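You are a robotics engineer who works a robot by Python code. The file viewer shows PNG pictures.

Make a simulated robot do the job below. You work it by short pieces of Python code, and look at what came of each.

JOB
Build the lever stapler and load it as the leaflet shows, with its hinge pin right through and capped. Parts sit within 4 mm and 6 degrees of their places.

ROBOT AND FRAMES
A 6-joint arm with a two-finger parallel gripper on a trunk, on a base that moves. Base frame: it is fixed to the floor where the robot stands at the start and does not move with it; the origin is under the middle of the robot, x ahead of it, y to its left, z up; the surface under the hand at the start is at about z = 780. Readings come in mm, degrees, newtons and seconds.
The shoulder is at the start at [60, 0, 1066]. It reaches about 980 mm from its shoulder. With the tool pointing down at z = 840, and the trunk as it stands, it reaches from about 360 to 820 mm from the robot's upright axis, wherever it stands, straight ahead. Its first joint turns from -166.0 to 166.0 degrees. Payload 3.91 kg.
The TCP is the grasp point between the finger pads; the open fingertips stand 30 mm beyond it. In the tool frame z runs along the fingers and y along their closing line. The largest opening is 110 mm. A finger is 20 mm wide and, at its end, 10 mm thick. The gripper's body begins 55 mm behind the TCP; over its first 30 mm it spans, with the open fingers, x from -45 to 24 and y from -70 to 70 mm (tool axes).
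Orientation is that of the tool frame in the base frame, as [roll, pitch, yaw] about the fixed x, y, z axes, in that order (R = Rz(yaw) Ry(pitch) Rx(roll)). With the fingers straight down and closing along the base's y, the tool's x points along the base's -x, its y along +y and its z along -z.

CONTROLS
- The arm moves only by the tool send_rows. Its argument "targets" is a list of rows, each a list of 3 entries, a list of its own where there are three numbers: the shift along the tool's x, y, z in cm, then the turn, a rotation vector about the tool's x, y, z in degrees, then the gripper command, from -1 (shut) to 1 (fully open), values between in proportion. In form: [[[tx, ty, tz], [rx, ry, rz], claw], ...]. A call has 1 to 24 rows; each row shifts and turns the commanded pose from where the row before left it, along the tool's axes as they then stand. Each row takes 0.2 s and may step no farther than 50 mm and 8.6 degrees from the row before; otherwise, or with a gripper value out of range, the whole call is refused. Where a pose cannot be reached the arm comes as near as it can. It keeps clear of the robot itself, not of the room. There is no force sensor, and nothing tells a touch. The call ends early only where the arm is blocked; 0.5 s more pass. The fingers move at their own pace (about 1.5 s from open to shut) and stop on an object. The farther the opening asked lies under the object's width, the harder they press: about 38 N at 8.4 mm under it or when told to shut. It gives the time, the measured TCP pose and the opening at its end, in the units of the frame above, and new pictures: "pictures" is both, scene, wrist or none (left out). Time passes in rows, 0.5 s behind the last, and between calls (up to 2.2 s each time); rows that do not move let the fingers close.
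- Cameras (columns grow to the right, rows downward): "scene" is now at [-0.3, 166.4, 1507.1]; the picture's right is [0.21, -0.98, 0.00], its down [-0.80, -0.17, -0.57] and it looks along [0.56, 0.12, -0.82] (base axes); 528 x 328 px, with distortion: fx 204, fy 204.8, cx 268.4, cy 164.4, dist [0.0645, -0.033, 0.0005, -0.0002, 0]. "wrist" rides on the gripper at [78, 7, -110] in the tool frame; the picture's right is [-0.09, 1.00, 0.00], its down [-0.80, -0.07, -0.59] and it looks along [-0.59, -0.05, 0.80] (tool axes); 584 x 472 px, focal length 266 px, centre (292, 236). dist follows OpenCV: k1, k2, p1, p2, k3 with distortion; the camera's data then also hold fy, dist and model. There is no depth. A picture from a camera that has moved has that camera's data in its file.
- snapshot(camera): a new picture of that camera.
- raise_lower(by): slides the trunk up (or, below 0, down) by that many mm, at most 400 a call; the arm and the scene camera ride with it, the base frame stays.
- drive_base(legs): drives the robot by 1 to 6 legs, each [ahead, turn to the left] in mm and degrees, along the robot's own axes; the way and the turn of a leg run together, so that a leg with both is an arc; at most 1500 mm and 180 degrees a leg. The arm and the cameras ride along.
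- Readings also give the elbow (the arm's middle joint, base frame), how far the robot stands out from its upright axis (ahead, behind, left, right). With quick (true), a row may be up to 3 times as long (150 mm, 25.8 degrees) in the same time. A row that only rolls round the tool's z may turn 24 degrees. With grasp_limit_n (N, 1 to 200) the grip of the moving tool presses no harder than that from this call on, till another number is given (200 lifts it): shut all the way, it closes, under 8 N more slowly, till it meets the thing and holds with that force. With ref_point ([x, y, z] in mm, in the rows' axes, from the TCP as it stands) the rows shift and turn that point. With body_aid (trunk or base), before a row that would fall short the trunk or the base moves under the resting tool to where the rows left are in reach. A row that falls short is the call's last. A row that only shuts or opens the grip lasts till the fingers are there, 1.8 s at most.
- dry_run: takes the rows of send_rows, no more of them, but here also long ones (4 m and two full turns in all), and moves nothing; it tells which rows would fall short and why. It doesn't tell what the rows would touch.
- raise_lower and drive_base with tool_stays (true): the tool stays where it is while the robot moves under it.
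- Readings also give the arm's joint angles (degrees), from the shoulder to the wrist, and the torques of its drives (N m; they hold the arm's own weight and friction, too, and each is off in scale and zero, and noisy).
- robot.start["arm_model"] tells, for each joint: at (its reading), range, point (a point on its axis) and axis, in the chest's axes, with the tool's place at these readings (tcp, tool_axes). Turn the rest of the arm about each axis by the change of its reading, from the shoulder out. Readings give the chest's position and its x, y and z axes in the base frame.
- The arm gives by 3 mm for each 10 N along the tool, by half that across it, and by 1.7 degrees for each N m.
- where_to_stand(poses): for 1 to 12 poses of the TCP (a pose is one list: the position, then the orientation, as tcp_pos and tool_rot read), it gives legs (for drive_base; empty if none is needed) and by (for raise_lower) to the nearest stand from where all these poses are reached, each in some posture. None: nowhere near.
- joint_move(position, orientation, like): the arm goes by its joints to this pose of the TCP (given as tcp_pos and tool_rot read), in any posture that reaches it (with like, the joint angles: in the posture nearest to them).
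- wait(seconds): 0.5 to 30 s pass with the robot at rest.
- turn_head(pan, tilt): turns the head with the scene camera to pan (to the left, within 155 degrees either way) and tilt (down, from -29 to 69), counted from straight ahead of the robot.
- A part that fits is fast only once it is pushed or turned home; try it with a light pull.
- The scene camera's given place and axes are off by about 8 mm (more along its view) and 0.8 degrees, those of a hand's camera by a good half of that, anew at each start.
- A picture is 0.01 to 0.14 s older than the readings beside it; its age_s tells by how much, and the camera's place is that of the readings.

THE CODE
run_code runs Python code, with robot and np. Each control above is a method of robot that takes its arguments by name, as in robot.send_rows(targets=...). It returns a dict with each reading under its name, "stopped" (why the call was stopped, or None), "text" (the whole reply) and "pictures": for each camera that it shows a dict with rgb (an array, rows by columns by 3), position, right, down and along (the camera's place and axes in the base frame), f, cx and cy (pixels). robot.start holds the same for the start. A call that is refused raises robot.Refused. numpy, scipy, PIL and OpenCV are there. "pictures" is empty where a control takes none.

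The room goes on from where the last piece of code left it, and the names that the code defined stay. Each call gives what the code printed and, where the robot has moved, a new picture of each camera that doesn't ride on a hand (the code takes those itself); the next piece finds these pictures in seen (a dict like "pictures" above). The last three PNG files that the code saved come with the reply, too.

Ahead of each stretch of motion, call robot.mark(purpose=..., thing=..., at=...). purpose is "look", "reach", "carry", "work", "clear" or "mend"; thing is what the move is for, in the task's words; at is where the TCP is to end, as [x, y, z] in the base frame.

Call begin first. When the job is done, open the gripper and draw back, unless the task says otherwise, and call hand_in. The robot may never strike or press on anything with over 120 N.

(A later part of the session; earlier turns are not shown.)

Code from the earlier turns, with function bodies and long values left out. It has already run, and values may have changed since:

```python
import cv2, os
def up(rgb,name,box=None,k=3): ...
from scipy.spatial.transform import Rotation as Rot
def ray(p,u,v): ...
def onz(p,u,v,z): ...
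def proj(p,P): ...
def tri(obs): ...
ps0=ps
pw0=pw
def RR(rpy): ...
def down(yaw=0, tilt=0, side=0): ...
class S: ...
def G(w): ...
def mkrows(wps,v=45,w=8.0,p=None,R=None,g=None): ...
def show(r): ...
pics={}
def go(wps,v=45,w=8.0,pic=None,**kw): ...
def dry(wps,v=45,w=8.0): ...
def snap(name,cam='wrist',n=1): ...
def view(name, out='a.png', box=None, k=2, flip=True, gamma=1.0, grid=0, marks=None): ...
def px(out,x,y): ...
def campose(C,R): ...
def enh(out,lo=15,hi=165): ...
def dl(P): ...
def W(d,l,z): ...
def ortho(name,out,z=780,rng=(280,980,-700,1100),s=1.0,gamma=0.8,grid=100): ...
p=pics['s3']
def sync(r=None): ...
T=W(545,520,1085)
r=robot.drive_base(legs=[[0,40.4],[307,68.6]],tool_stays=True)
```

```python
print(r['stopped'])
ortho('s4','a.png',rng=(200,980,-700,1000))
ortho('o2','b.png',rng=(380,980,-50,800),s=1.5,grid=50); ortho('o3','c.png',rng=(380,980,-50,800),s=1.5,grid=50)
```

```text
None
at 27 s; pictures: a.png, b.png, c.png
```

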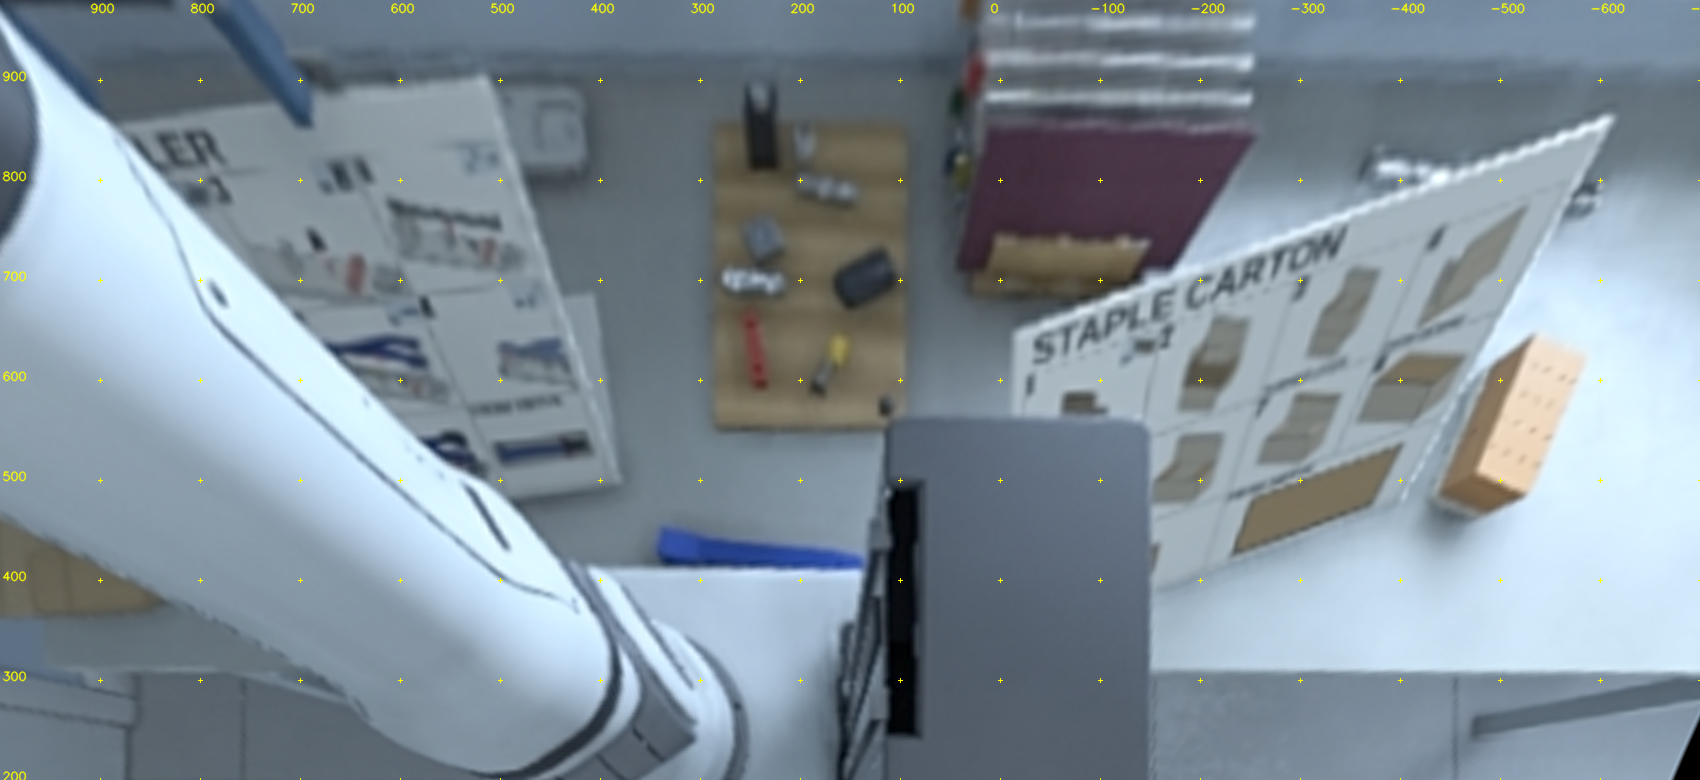

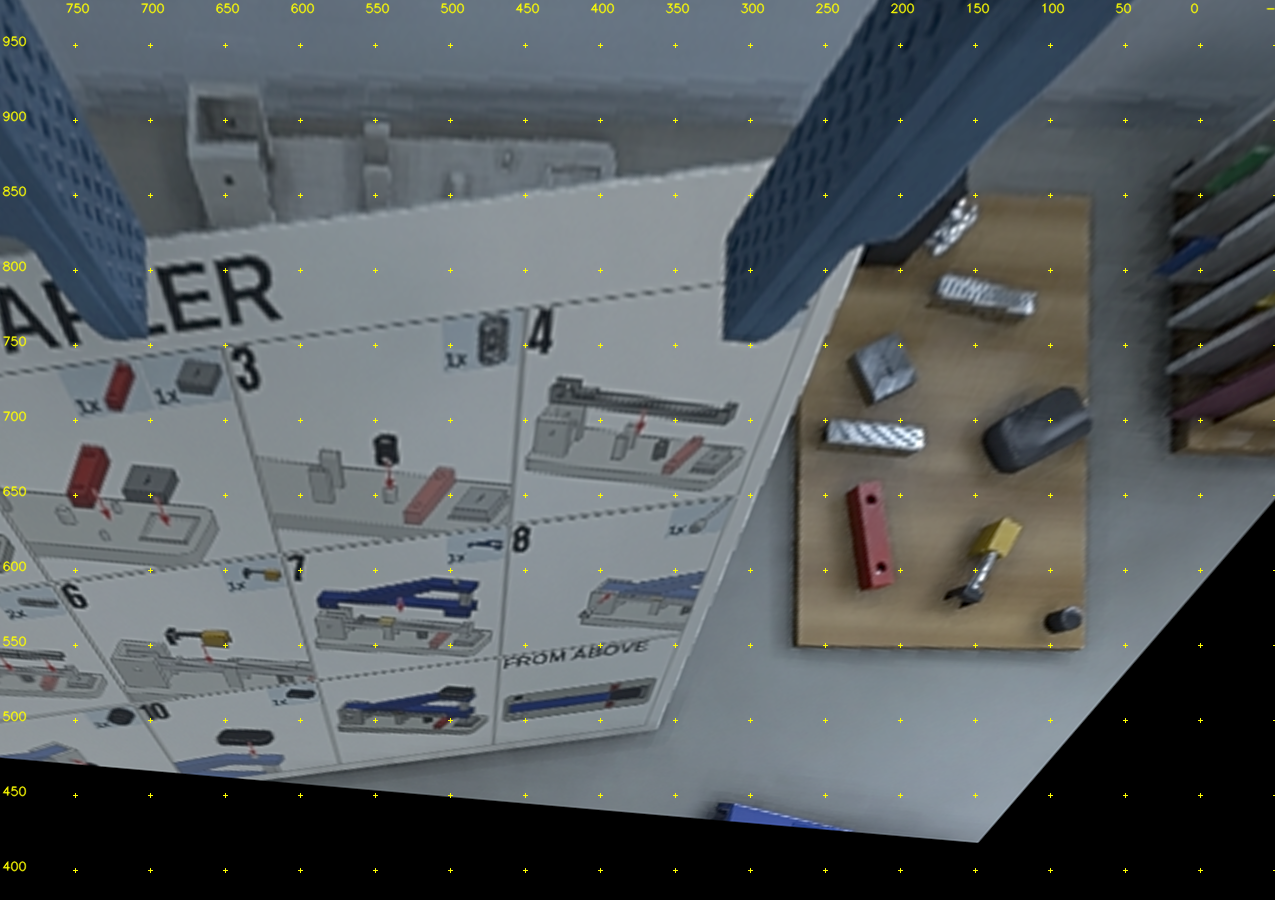

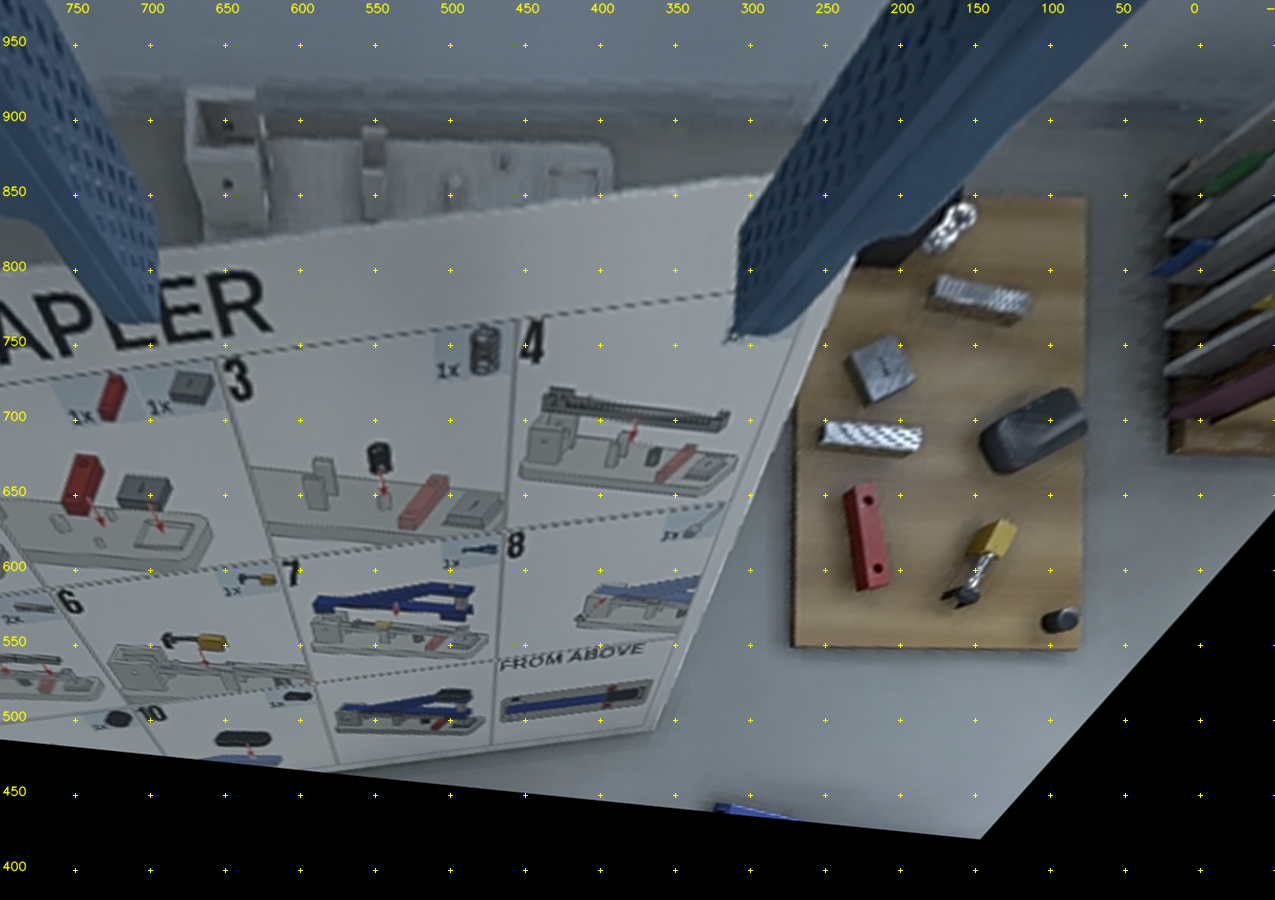

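```python
wps=[(W(700,530,1135),down(19,0),102),(W(770,538,1085),None,98),(W(795,540,1000),None,95)]
dry(wps)
go(wps)
snap('b1',n=4); view('b1','a.png',(0,0,584,330),3,gamma=.7)
ortho('b1','b.png',z=795,rng=(700,980,330,750),s=4,grid=20,gamma=.7)
```

```text
every row is in reach
t 29.4 tcp [ 576.1  766.2 1000.7] rot [-179.8, -0.3, -161.0] w 94.8 stopped None
   err [ 0.2 -3.2  0.7] [-0.3  0.2  0. ] q [67.2, 43.5, 0.0, 82.2, 0.0, 54.7, 22.2] tq [0.68, -24.48, 0.42, -7.76, -0.22, -0.09, 0.03]
at 29 s; pictures: scene, a.png, b.png
```

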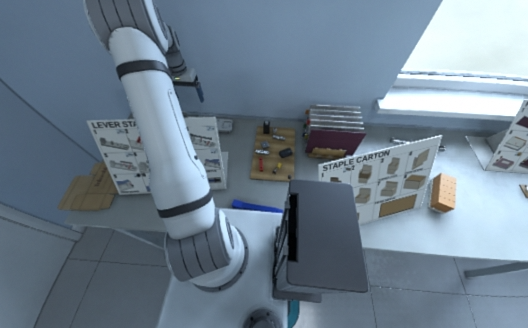

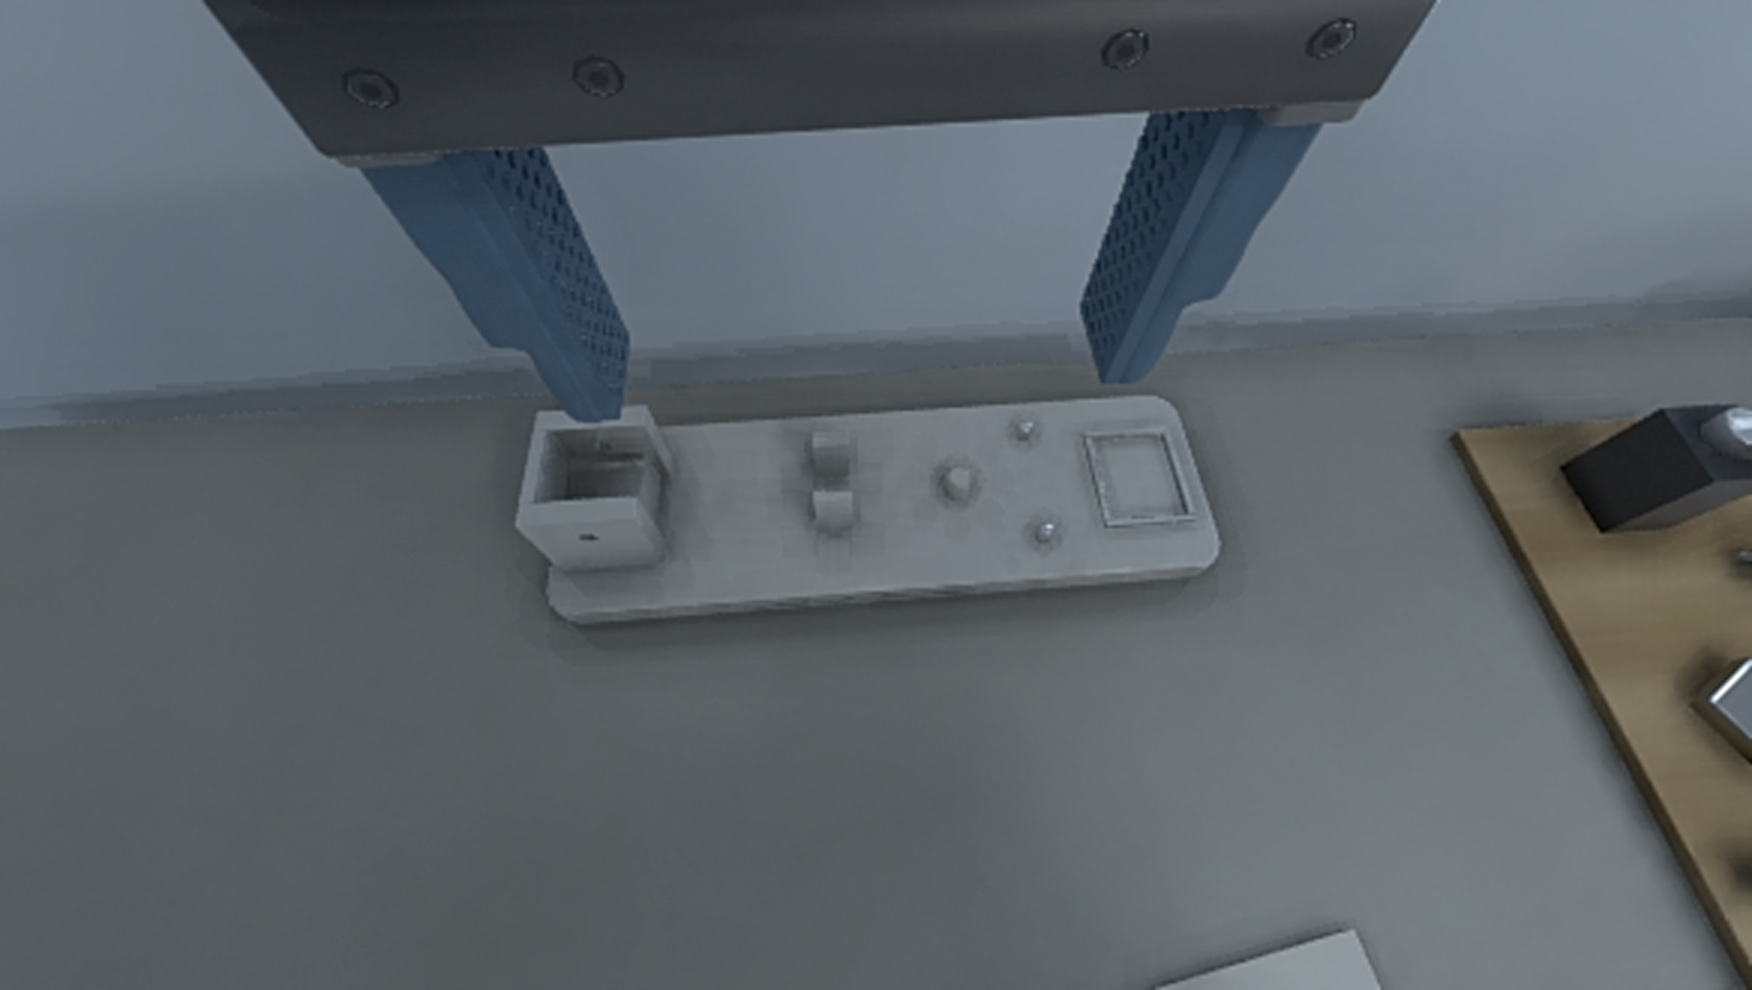

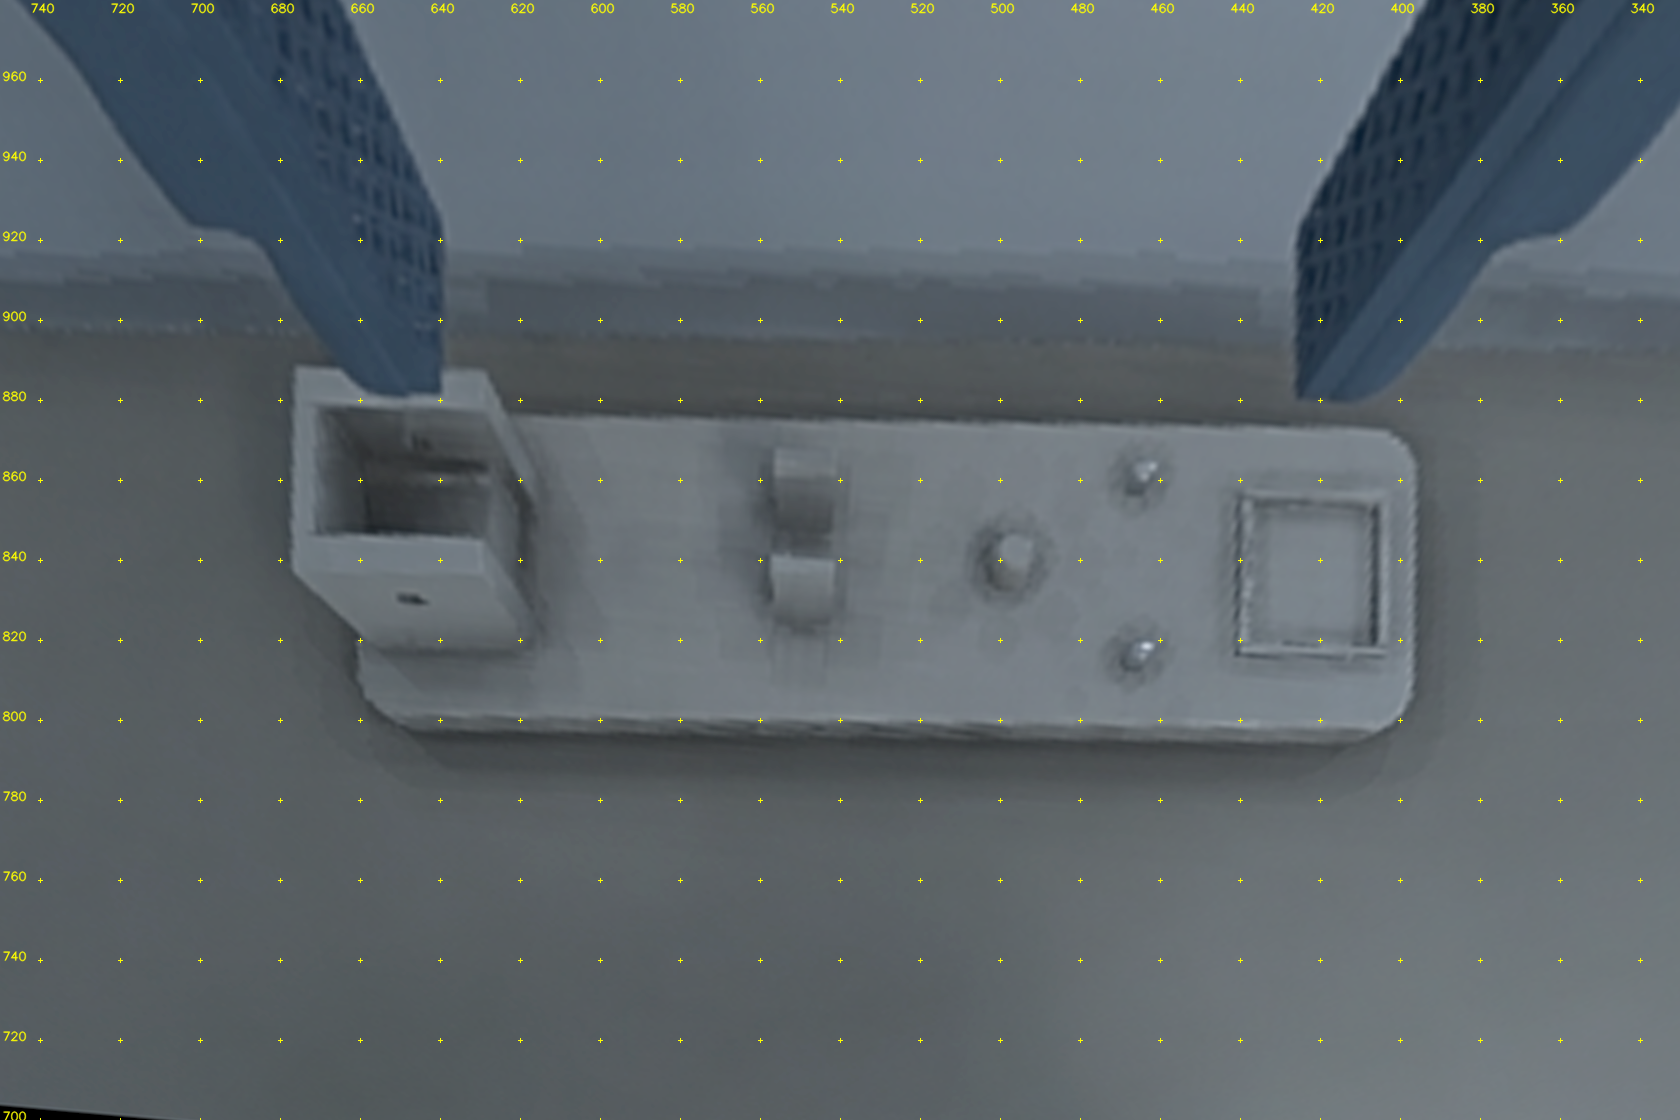

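```python
np.set_printoptions(precision=3,suppress=True,linewidth=160)
for n in ('o1','L1','L2','o2','o3','b1'):
    p=pics[n]; R=RR(p['rot']); print(n,R.inv().apply(p['position']-p['tcp']),R.inv().apply(p['right']),R.inv().apply(p['down']),R.inv().apply(p['along']))
np.set_printoptions(precision=1,suppress=True,linewidth=160)
def T2W(p,X): return p['tcp']+RR(p['rot']).apply(X)
def fing(p,w):
    m=[]
    for s in (1,-1):
        m.append((T2W(p,[[10,s*w/2,-50],[10,s*w/2,30],[-10,s*w/2,30],[-10,s*w/2,-50]]),(0,255,0),'l'))
        m.append((T2W(p,[[10,s*w/2,30],[10,s*(w/2+10),30]]),(255,0,0),'l'))
    return m
view('L2','a.png',(360,170,510,300),9,gamma=.6,marks=fing(pics['L2'],110),grid=10)
view('L2','b.png',(90,180,240,310),9,gamma=.6,marks=fing(pics['L2'],110),grid=10)
```

```text
o1 [  78.199    7.036 -110.03 ] [-0.089  0.996 -0.002] [-0.8   -0.073 -0.596] [-0.593 -0.051  0.803]
L1 [  77.678    7.732 -109.916] [-0.089  0.996 -0.   ] [-0.8   -0.072 -0.595] [-0.593 -0.053  0.803]
L2 [  79.414    7.272 -111.223] [-0.087  0.996 -0.001] [-0.801 -0.071 -0.594] [-0.592 -0.051  0.804]
o2 [  78.842    6.231 -111.658] [-0.087  0.996 -0.001] [-0.801 -0.071 -0.595] [-0.592 -0.051  0.804]
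o3 [  78.072    8.051 -109.588] [-0.088  0.996  0.001] [-0.803 -0.07  -0.592] [-0.589 -0.053  0.806]
b1 [  78.462    6.865 -110.515] [-0.088  0.996 -0.001] [-0.801 -0.071 -0.594] [-0.592 -0.052  0.805]
at 29 s; pictures: a.png, b.png
```

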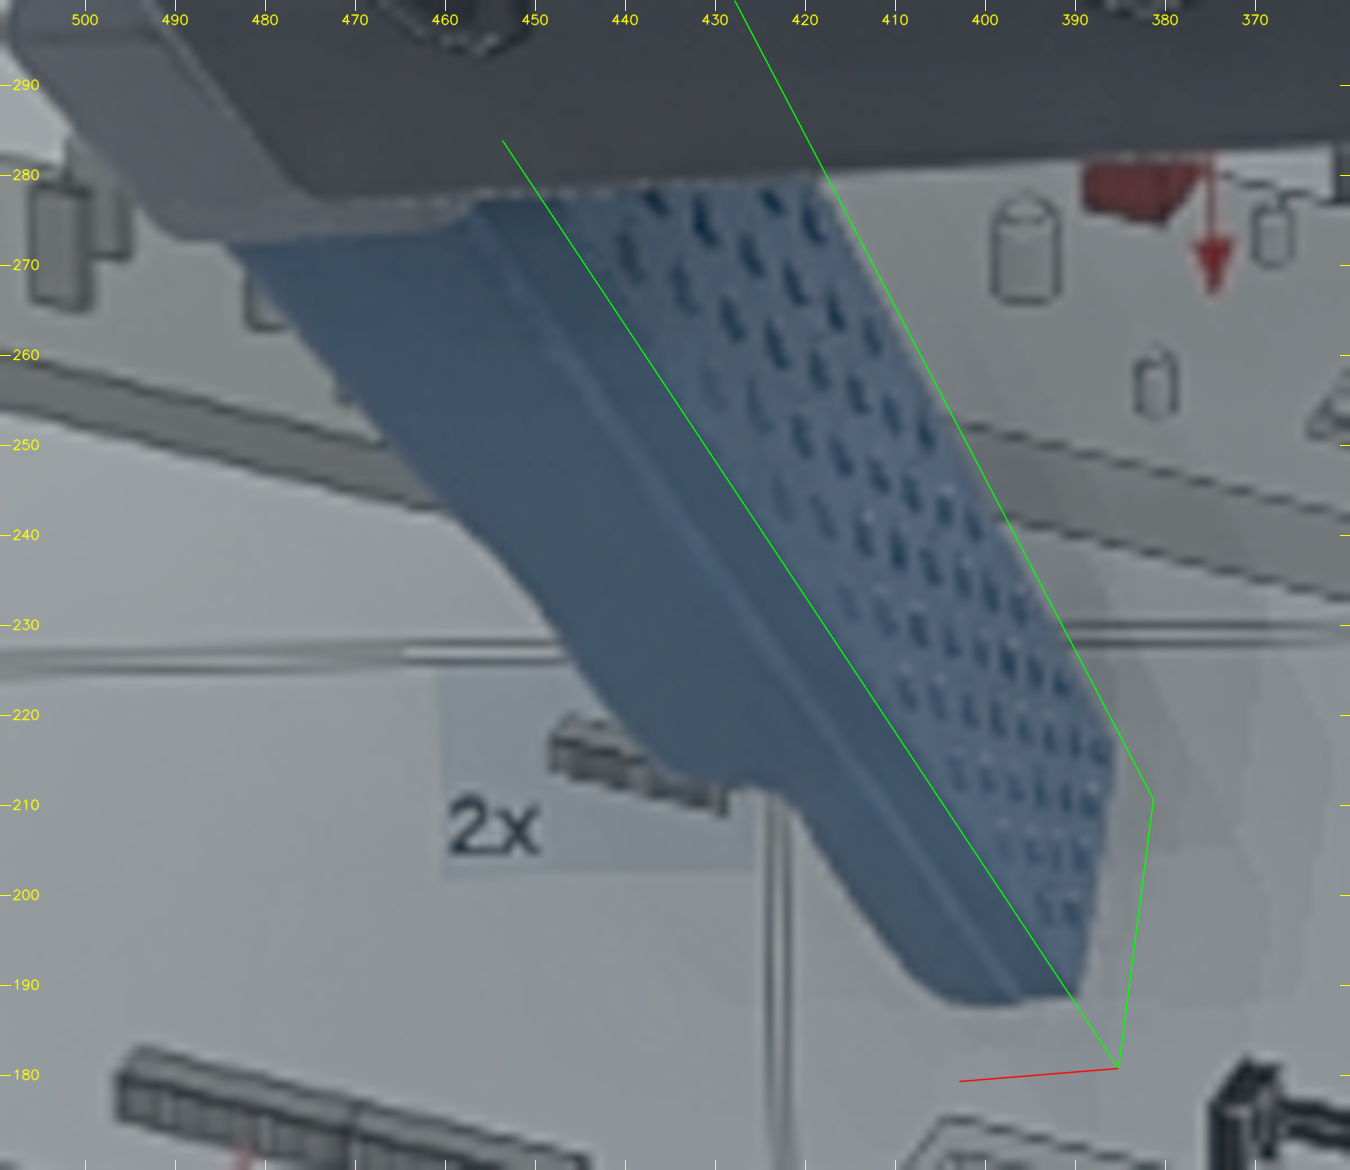

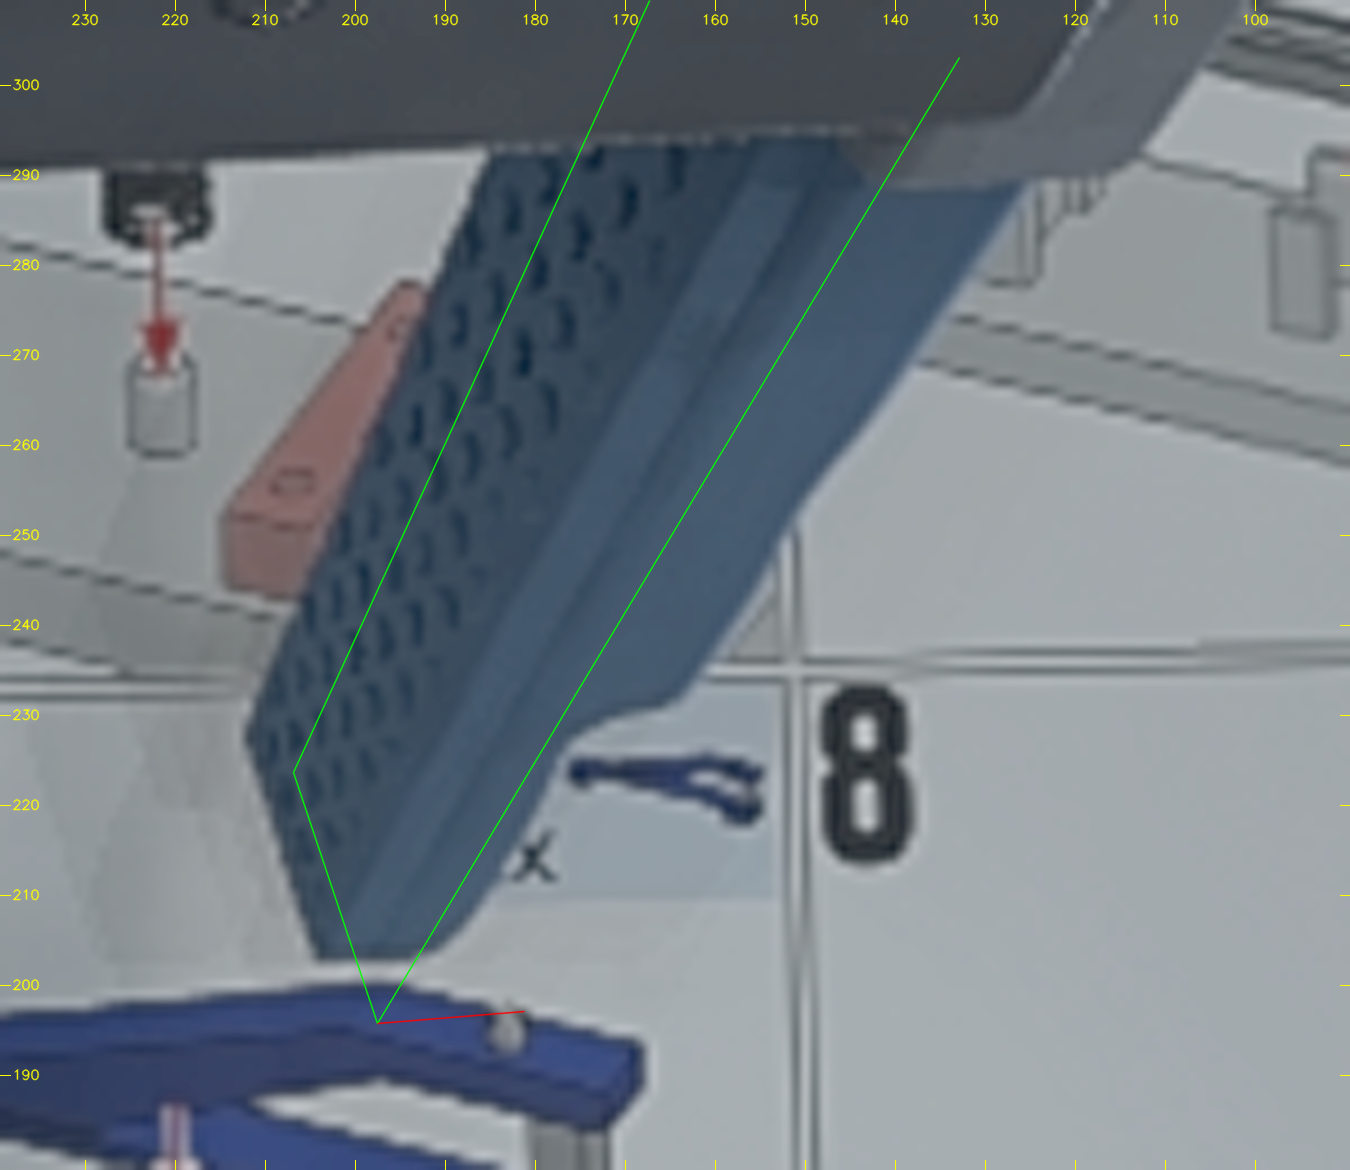

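```python
from scipy.optimize import least_squares
from scipy.sparse import lil_matrix
R0=RR(robot.start['tool_rot']); 
np.set_printoptions(precision=4,suppress=True,linewidth=160)
print(R0.inv().apply(pw0['position']-np.array(robot.start['tcp_pos'])),[R0.inv().apply(pw0[k]) for k in ('right','down','along')])
np.set_printoptions(precision=1,suppress=True,linewidth=160)
def camR(p): return Rot.from_matrix(np.stack([p['right'],p['down'],p['along']],1))
MR0=R0.inv()*camR(pw0); MP0=R0.inv().apply(pw0['position']-np.array(robot.start['tcp_pos']))
class CAL: dr=np.zeros(3); dp=np.zeros(3); f=265.5; cx=291.5; cy=235.5
def toolpose(p):
    if 'raw' not in p: p['raw']=(np.array(p['position'],float),camR(p))
    c,Rc=p['raw']; Rt=Rc*MR0.inv(); return c-Rt.apply(MP0),Rt
def applycal(p):
    t,Rt=toolpose(p); p['tcp']=t; p['R']=Rt; p['rot']=Rt.as_euler('xyz',degrees=True)
    if 'adj' in p:
        t=t+p['adj'][:3]; Rt=Rot.from_rotvec(np.radians(p['adj'][3:]))*Rt
    p['t']=t; p['Rt']=Rt
    M=(Rt*MR0*Rot.from_rotvec(np.radians(CAL.dr))).as_matrix()
    p['position']=t+Rt.apply(MP0+CAL.dp); p['right'],p['down'],p['along']=M.T; p['f']=CAL.f; p['cx']=CAL.cx; p['cy']=CAL.cy
def T2W(p,X): return p['t']+p['Rt'].apply(X)
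_snap=snap
def snap(name,cam='wrist',n=4):
    p=_snap(name,cam,n)
    if cam=='wrist': p['w']=S.last['gripper_width']; applycal(p)
    return p
for n in ('o1','L1','L2','o2','o3','b1'): applycal(pics[n])
sift=cv2.SIFT_create(contrastThreshold=0.015)
def feats(n):
    p=pics[n]
    if 'kp' not in p:
        g=cv2.cvtColor(p['rgb'],cv2.COLOR_RGB2GRAY); g=cv2.resize(g,None,fx=2,fy=2,interpolation=cv2.INTER_CUBIC)
        m=np.zeros_like(g); m[:2*182]=255
        k,d=sift.detectAndCompute(g,m); p['kp']=np.array([(np.array(x.pt)-.25+.5)/2-.5 for x in k]); p['des']=d
    return p['kp'],p['des']
def match(a,b,tol=4):
    ka,da=feats(a);kb,db=feats(b); out=[]
    for m,n in cv2.BFMatcher().knnMatch(da,db,k=2):
        if m.distance<.75*n.distance:
            X,e=tri([(pics[a],*ka[m.queryIdx]),(pics[b],*kb[m.trainIdx])])
            if np.abs(e).max()<tol and 760<X[2]<1100: out.append([(a,*ka[m.queryIdx]),(b,*kb[m.trainIdx])])
    return out
TR=[]
for a,b in [('L1','L2'),('L1','o2'),('L2','o2'),('L1','o3'),('L2','o3'),('o1','o2'),('o1','o3'),('o1','b1')]:
    m=match(a,b); print(a,b,len(m)); TR+=m
FING=[(110,1,1,389.7,189),(110,1,-1,385.6,216),(110,-1,1,204.2,202.8),(110,-1,-1,212.3,227.8)]
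def BA(TR,sp=0.4,sr=0.06,verbose=True,setadj=True):
    names=sorted({o[0] for t in TR for o in t}); ni={n:i for i,n in enumerate(names)}
    X0=np.array([tri([(pics[o[0]],o[1],o[2]) for o in t])[0] for t in TR])
    ii=np.array([ni[o[0]] for t in TR for o in t]); jj=np.array([j for j,t in enumerate(TR) for o in t]); uv=np.array([o[1:3] for t in TR for o in t]); sg=np.array([o[3] if len(o)>3 else .5 for t in TR for o in t])
    tp=np.array([toolpose(pics[n])[0] for n in names]); tr=Rot.concatenate([toolpose(pics[n])[1] for n in names])
    N=len(names); F=np.array(FING)
    def res(x):
        dr,dp,a,zt=x[:3],x[3:6],x[6],x[7]; ad=x[8:8+6*N].reshape(N,6); X=x[8+6*N:].reshape(-1,3)
        Rm=MR0*Rot.from_rotvec(np.radians(dr)); Rt=Rot.from_rotvec(np.radians(ad[:,3:]))*tr
        Xt=Rt[ii].inv().apply(X[jj]-(tp+ad[:,:3])[ii]); c=Rm.inv().apply(Xt-MP0-dp)
        e=(c[:,:2]/c[:,2:]*CAL.f+[CAL.cx,CAL.cy]-uv)/sg[:,None]
        e=e/np.sqrt(np.sqrt(1+(e**2).sum(1,keepdims=True)/2))
        c=Rm.inv().apply(np.stack([F[:,2]*a,F[:,1]*F[:,0]/2,np.full(len(F),zt)],1)-MP0-dp)
        ef=(c[:,:2]/c[:,2:]*CAL.f+[CAL.cx,CAL.cy]-F[:,3:5])/.4
        return np.r_[e.ravel(),ef.ravel(),dr/.6,dp/5,(a-9)/1,(zt-30)/.5,(ad/[sp,sp,sp,sr,sr,sr]).ravel()]
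    x0=np.r_[CAL.dr,CAL.dp,9,30,np.zeros(6*N),X0.ravel()]
    m=len(res(x0)); Sp=lil_matrix((m,len(x0)),dtype=int)
    for k,(i,j) in enumerate(zip(ii,jj)):
        Sp[2*k:2*k+2,:6]=1; Sp[2*k:2*k+2,8+6*i:14+6*i]=1; Sp[2*k:2*k+2,8+6*N+3*j:11+6*N+3*j]=1
    o=2*len(ii); Sp[o:o+2*len(F)+8,:8]=1; o+=2*len(F)+8
    for k in range(6*N): Sp[o+k,8+k]=1
    from scipy.optimize._numdiff import approx_derivative
    import scipy.sparse as sps, scipy.sparse.linalg as spl
    x=x0
    for it in range(15):
        J=approx_derivative(res,x,sparsity=Sp,abs_step=1e-4).tocsr(); r_=res(x); H=(J.T@J+1e-6*sps.eye(len(x))).tocsc()
        dx=spl.spsolve(H,-J.T@r_); x=x+dx
        if np.abs(dx[:8]).max()<1e-3: break
    lu=spl.splu(H); sd=np.sqrt([lu.solve(np.eye(len(x))[k])[k] for k in range(8)])
    CAL.dr,CAL.dp=x[:3],x[3:6]; r_=res(x)
    if verbose:
        print('dr',np.round(x[:3],3),'dp',np.round(x[3:6],2),'a,zt',np.round(x[6:8],2),'sd',np.round(sd,2),'rms',np.sqrt(np.mean(r_[:2*len(ii)]**2)).round(2),'fing',np.round(r_[2*len(ii):2*len(ii)+2*len(F)]*.4,1))
    for n in names:
        ad=x[8+6*ni[n]:14+6*ni[n]]
        if setadj: pics[n]['adj']=ad
        if verbose: print('  ',n,np.round(ad,2))
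    for p in pics.values():
        if 'raw' in p: applycal(p)
    return x[8+6*N:].reshape(-1,3)
X=BA(TR)
```

```text
[  78.2117    6.8558 -110.1882] [array([-0.0857,  0.9963,  0.0015]), array([-0.8018, -0.0681, -0.5938]), array([-0.5915, -0.0521,  0.8046])]
L1 L2 216
L1 o2 137
L2 o2 64
L1 o3 153
L2 o3 55
o1 o2 9
o1 o3 11
o1 b1 1
dr [-0.1  0.2 -0.2] dp [ 5.8 -2.9 -0.2] a,zt [ 9.3 29.8] sd [0.2 0.1 0.1 0.4 0.4 0.6 0.1 0.5] rms 0.44 fing [-0.1  0.2 -0.   0.1  0.1 -0.2 -0.1 -0.1]
   L1 [-0.5 -0.6 -0.4 -0.   0.   0. ]
   L2 [ 0.1  0.5  0.1 -0.  -0.1 -0. ]
   b1 [-0.2  0.  -0.   0.   0.  -0. ]
   o1 [-0.  -0.1 -0.  -0.  -0.  -0. ]
   o2 [ 0.1  0.5 -0.2  0.1  0.   0. ]
   o3 [ 0.5 -0.3  0.5 -0.  -0.   0. ]
at 29 s; pictures: none, as the robot has not moved
```

```python
view('b1','a.png',(165,105,425,210),7,gamma=.8); enh('a.png',40,170)
view('o3','b.png',(240,200,390,260),11,gamma=.8); enh('b.png',40,170)
view('o1','c.png',(370,230,560,315),9,gamma=.8); enh('c.png',40,170)
```

```text
at 29 s; pictures: a.png, b.png, c.png
```

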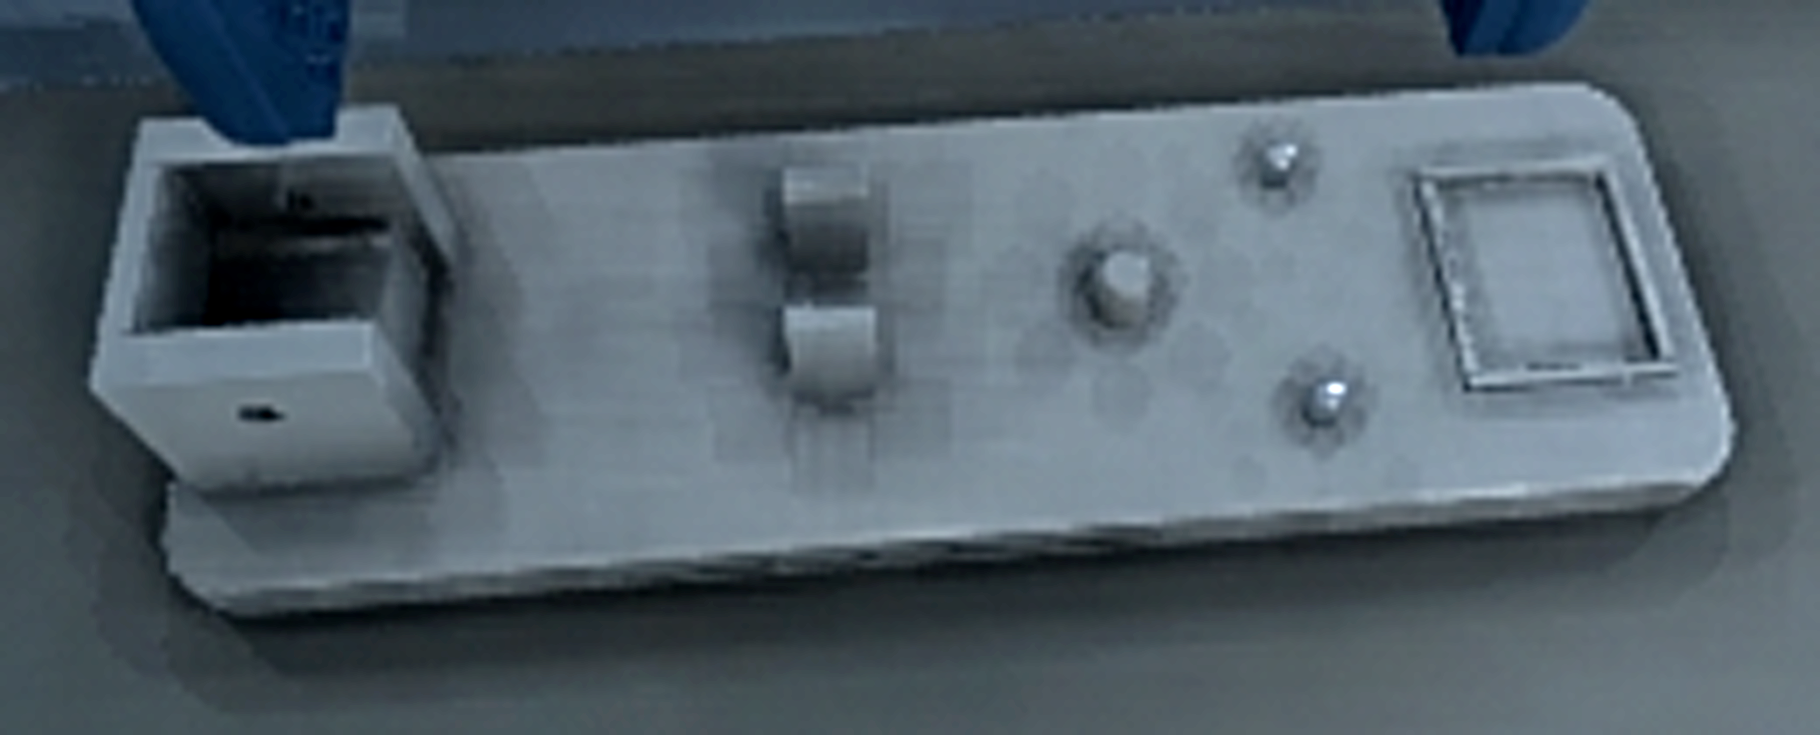

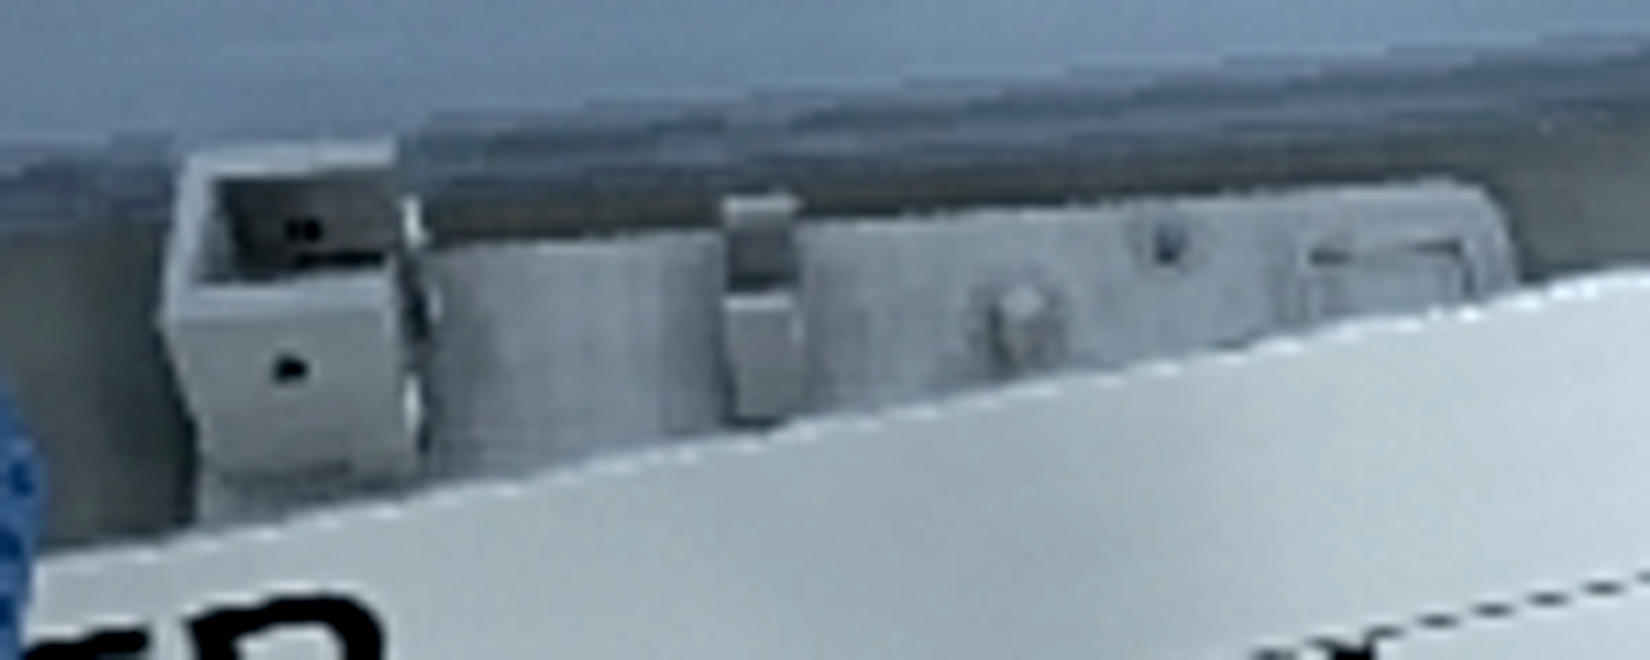

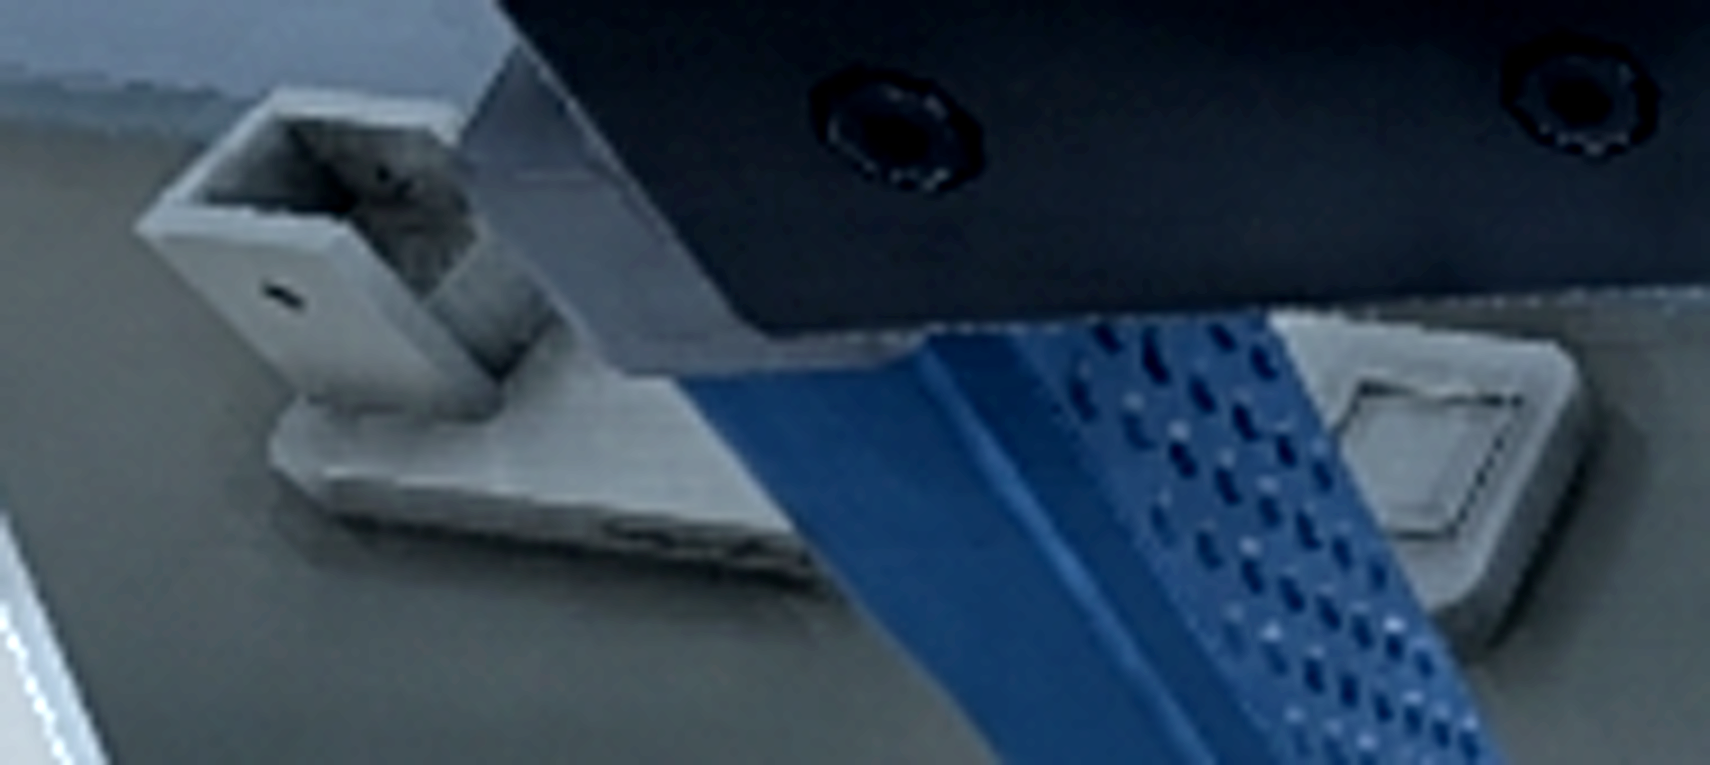

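```python
def pname(p): return [k for k,v in pics.items() if v is p][0]
def track(**kw):
    t=[]
    for k,xy in kw.items():
        p,u,v=px(k+'.png',*xy); t.append((pname(p),u,v))
    return t
def tt(label,add=False,**kw):
    t=track(**kw); X,e=tri([(pics[o[0]],o[1],o[2]) for o in t]); print(label,dl(X),np.round(np.ravel(e),1))
    if add: TR.append(t)
    return X
tt('towerNL',True,a=(90,386),b=(160,322),c=(135,230))
tt('towerNR',True,a=(366,372),b=(388,310),c=(322,252))
tt('towerFL',True,a=(139,119),b=(187,152),c=(275,90))
tt('towerFR',a=(394,104),b=(398,140))
tt('hole',True,a=(260,413),b=(290,369),c=(283,294))
tt('postN inner L',a=(786,309),b=(724,294))
tt('postN inner R',a=(873,305),b=(795,291))
tt('postF outer L',a=(783,171),b=(724,199))
tt('postF outer R',a=(866,166),b=(795,195))
tt('frame FR',a=(1600,175),b=(1461,243),c=(1522,400))
tt('frame NR',a=(1655,362),c=(1455,535))
tt('towerNR foot',a=(420,478),b=(405,462),c=(482,415))
for z in (780,795):
    print(z,[dl(onz(*px('a.png',*xy),z)) for xy in [(250,617),(1660,510),(250,592),(1680,480),(450,156),(1550,84),(1690,300),(170,500)]])
print(dl(onz(*px('a.png',0,90),780)),dl(onz(*px('a.png',900,42),780)))
```

```text
towerNL [812.3 654.2 846.6] [ 0.6 -0.5 -0.1  0.4 -0.3 -0.3]
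towerNR [811.2 613.9 846.9] [-0.2 -0.2  0.2  0.5 -0.1 -0.5]
towerFL [853.9 653.6 847.7] [ 0.5 -0.9 -0.   0.4 -0.4 -0.1]
towerFR [857.5 615.2 842. ] [ 0.1  0.  -0.  -0. ]
hole [811.8 633.9 832.1] [ 0.5 -0.2 -0.1  0.6 -0.1 -0.6]
postN inner L [822.6 554.2 829.7] [ 0.3 -0.  -0.2  0. ]
postN inner R [822.1 540.6 829.7] [ 0.4 -0.1 -0.2  0. ]
postF outer L [845.5 553.6 831.5] [ 0.3 -0.  -0.1  0. ]
postF outer R [845.3 540.  831.4] [ 0.2 -0.  -0.1  0. ]
frame FR [851.  404.2 796. ] [ 0.3  1.2 -0.4  0.1  0.5 -0.8]
frame NR [814.9 404.5 794.9] [-0.1  0.5  0.2 -0.3]
towerNR foot [813.2 617.7 798. ] [ 0.6  1.7 -0.7 -0.1  0.8 -0.7]
780 [array([796.1, 647.9, 780. ]), array([793.4, 405.8, 780. ]), array([800.2, 648.4, 780. ]), array([798.1, 400.7, 780. ]), array([878.9, 620.2, 780. ]), array([876.6, 401.6, 780. ]), array([830.2, 388.2, 780. ]), array([816.8, 664.3, 780. ])]
795 [array([792.3, 643.1, 795. ]), array([789.6, 412. , 795. ]), array([796.1, 643.6, 795. ]), array([794.2, 407.1, 795. ]), array([871.3, 616.6, 795. ]), array([869.1, 407.9, 795. ]), array([824.7, 395.2, 795. ]), array([812. , 658.7, 795. ])]
[900.9 710.6 780. ] [896.9 530.8 780. ]
at 29 s; pictures: none, as the robot has not moved
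```

```python
def meas():
    r=robot.snapshot(camera='wrist'); return toolpose(dict(r['pictures']['wrist']))
def bias():
    t,R=meas(); return t-S.p, R*S.R.inv()
def gob(wps,**kw):
    # go with the standing offset between commanded and measured pose taken out
    e,Re=bias(); out=[]
    for wp in wps:
        wp=list(wp)+[None]*(3-len(wp))
        if wp[0] is not None: wp[0]=np.array(wp[0],float)-e
        if wp[1] is not None: wp[1]=Re.inv()*wp[1]
        out.append(wp)
    r=go(out,**kw); t,R=meas()
    P=[w[0] for w in wps if w[0] is not None]; Q=[w[1] for w in wps if len(w)>1 and w[1] is not None]
    print('   at dl',dl(t),'miss',(dl(t-P[-1]) if P else None),(np.round(dl(np.degrees((R*Q[-1].inv()).as_rotvec())),2) if Q else None))
    return r
Rb=down(18.5,18); Pb=W(828.2,547,828.5)
gob([(W(815,545,930),down(18.5,14),60),(Pb+[0,0,48],Rb,42)],v=35)
snap('b2'); p=pics['b2']
posts=[W(832.6+s*a,l,829) for s in (1,-1) for a in (9,13.5) for l in (540,554)]
view('b2','a.png',(100,80,484,300),4,gamma=.7,marks=[(posts,(255,0,0))]+fing(p,p['w']))
```

```text
t 30.9 tcp [604.2 789.  877.5] rot [179.9, 18.1, -161.4] w 41.4 stopped None
   err [-0.8 -1.1  2. ] [-0.   0.2 -0. ] q [65.2, 52.8, 0.0, 88.5, -18.6, 23.2, 40.8] tq [0.66, -25.52, 0.37, -6.8, -0.36, -0.39, 0.04]
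   at dl [828.3 550.1 878.6] miss [0.1 3.1 2.1] [ 0.4 -0.1  0.1]
at 31 s; pictures: scene, a.png
```

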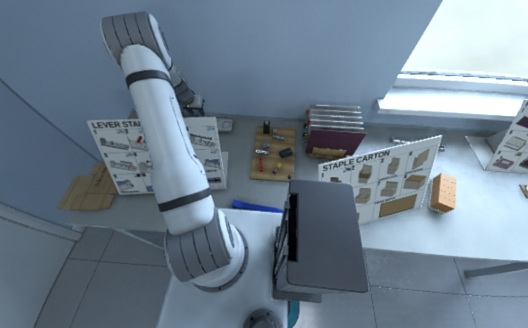

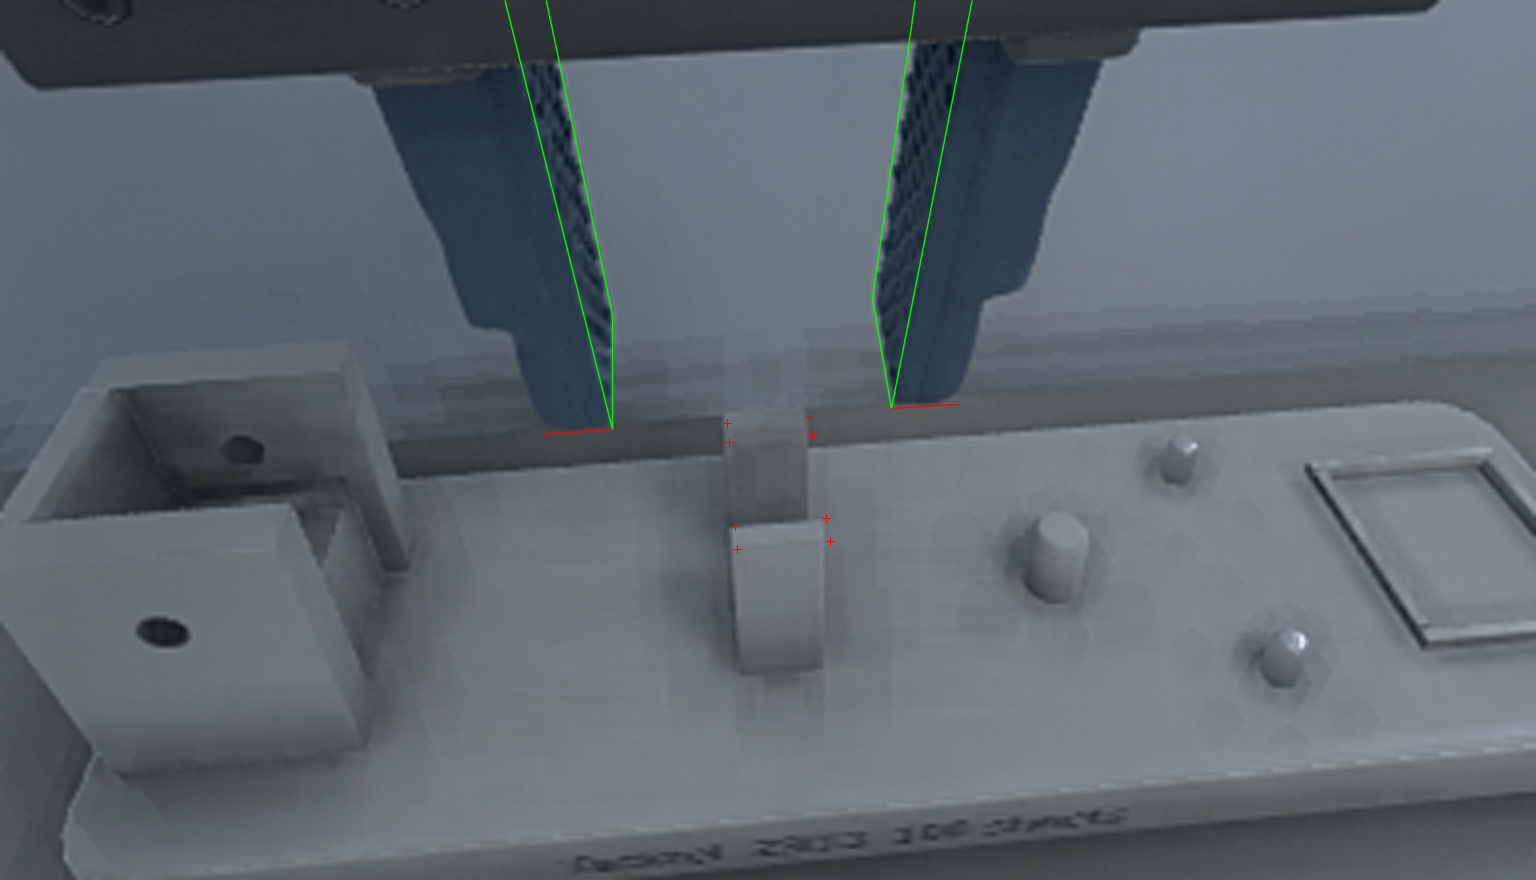

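```python
view('b2','b.png',(290,80,530,225),7,gamma=.8); enh('b.png',40,170)
view('b2','c.png',(50,100,300,215),7,gamma=.8); enh('c.png',40,170)
```

```text
at 31 s; pictures: b.png, c.png
```

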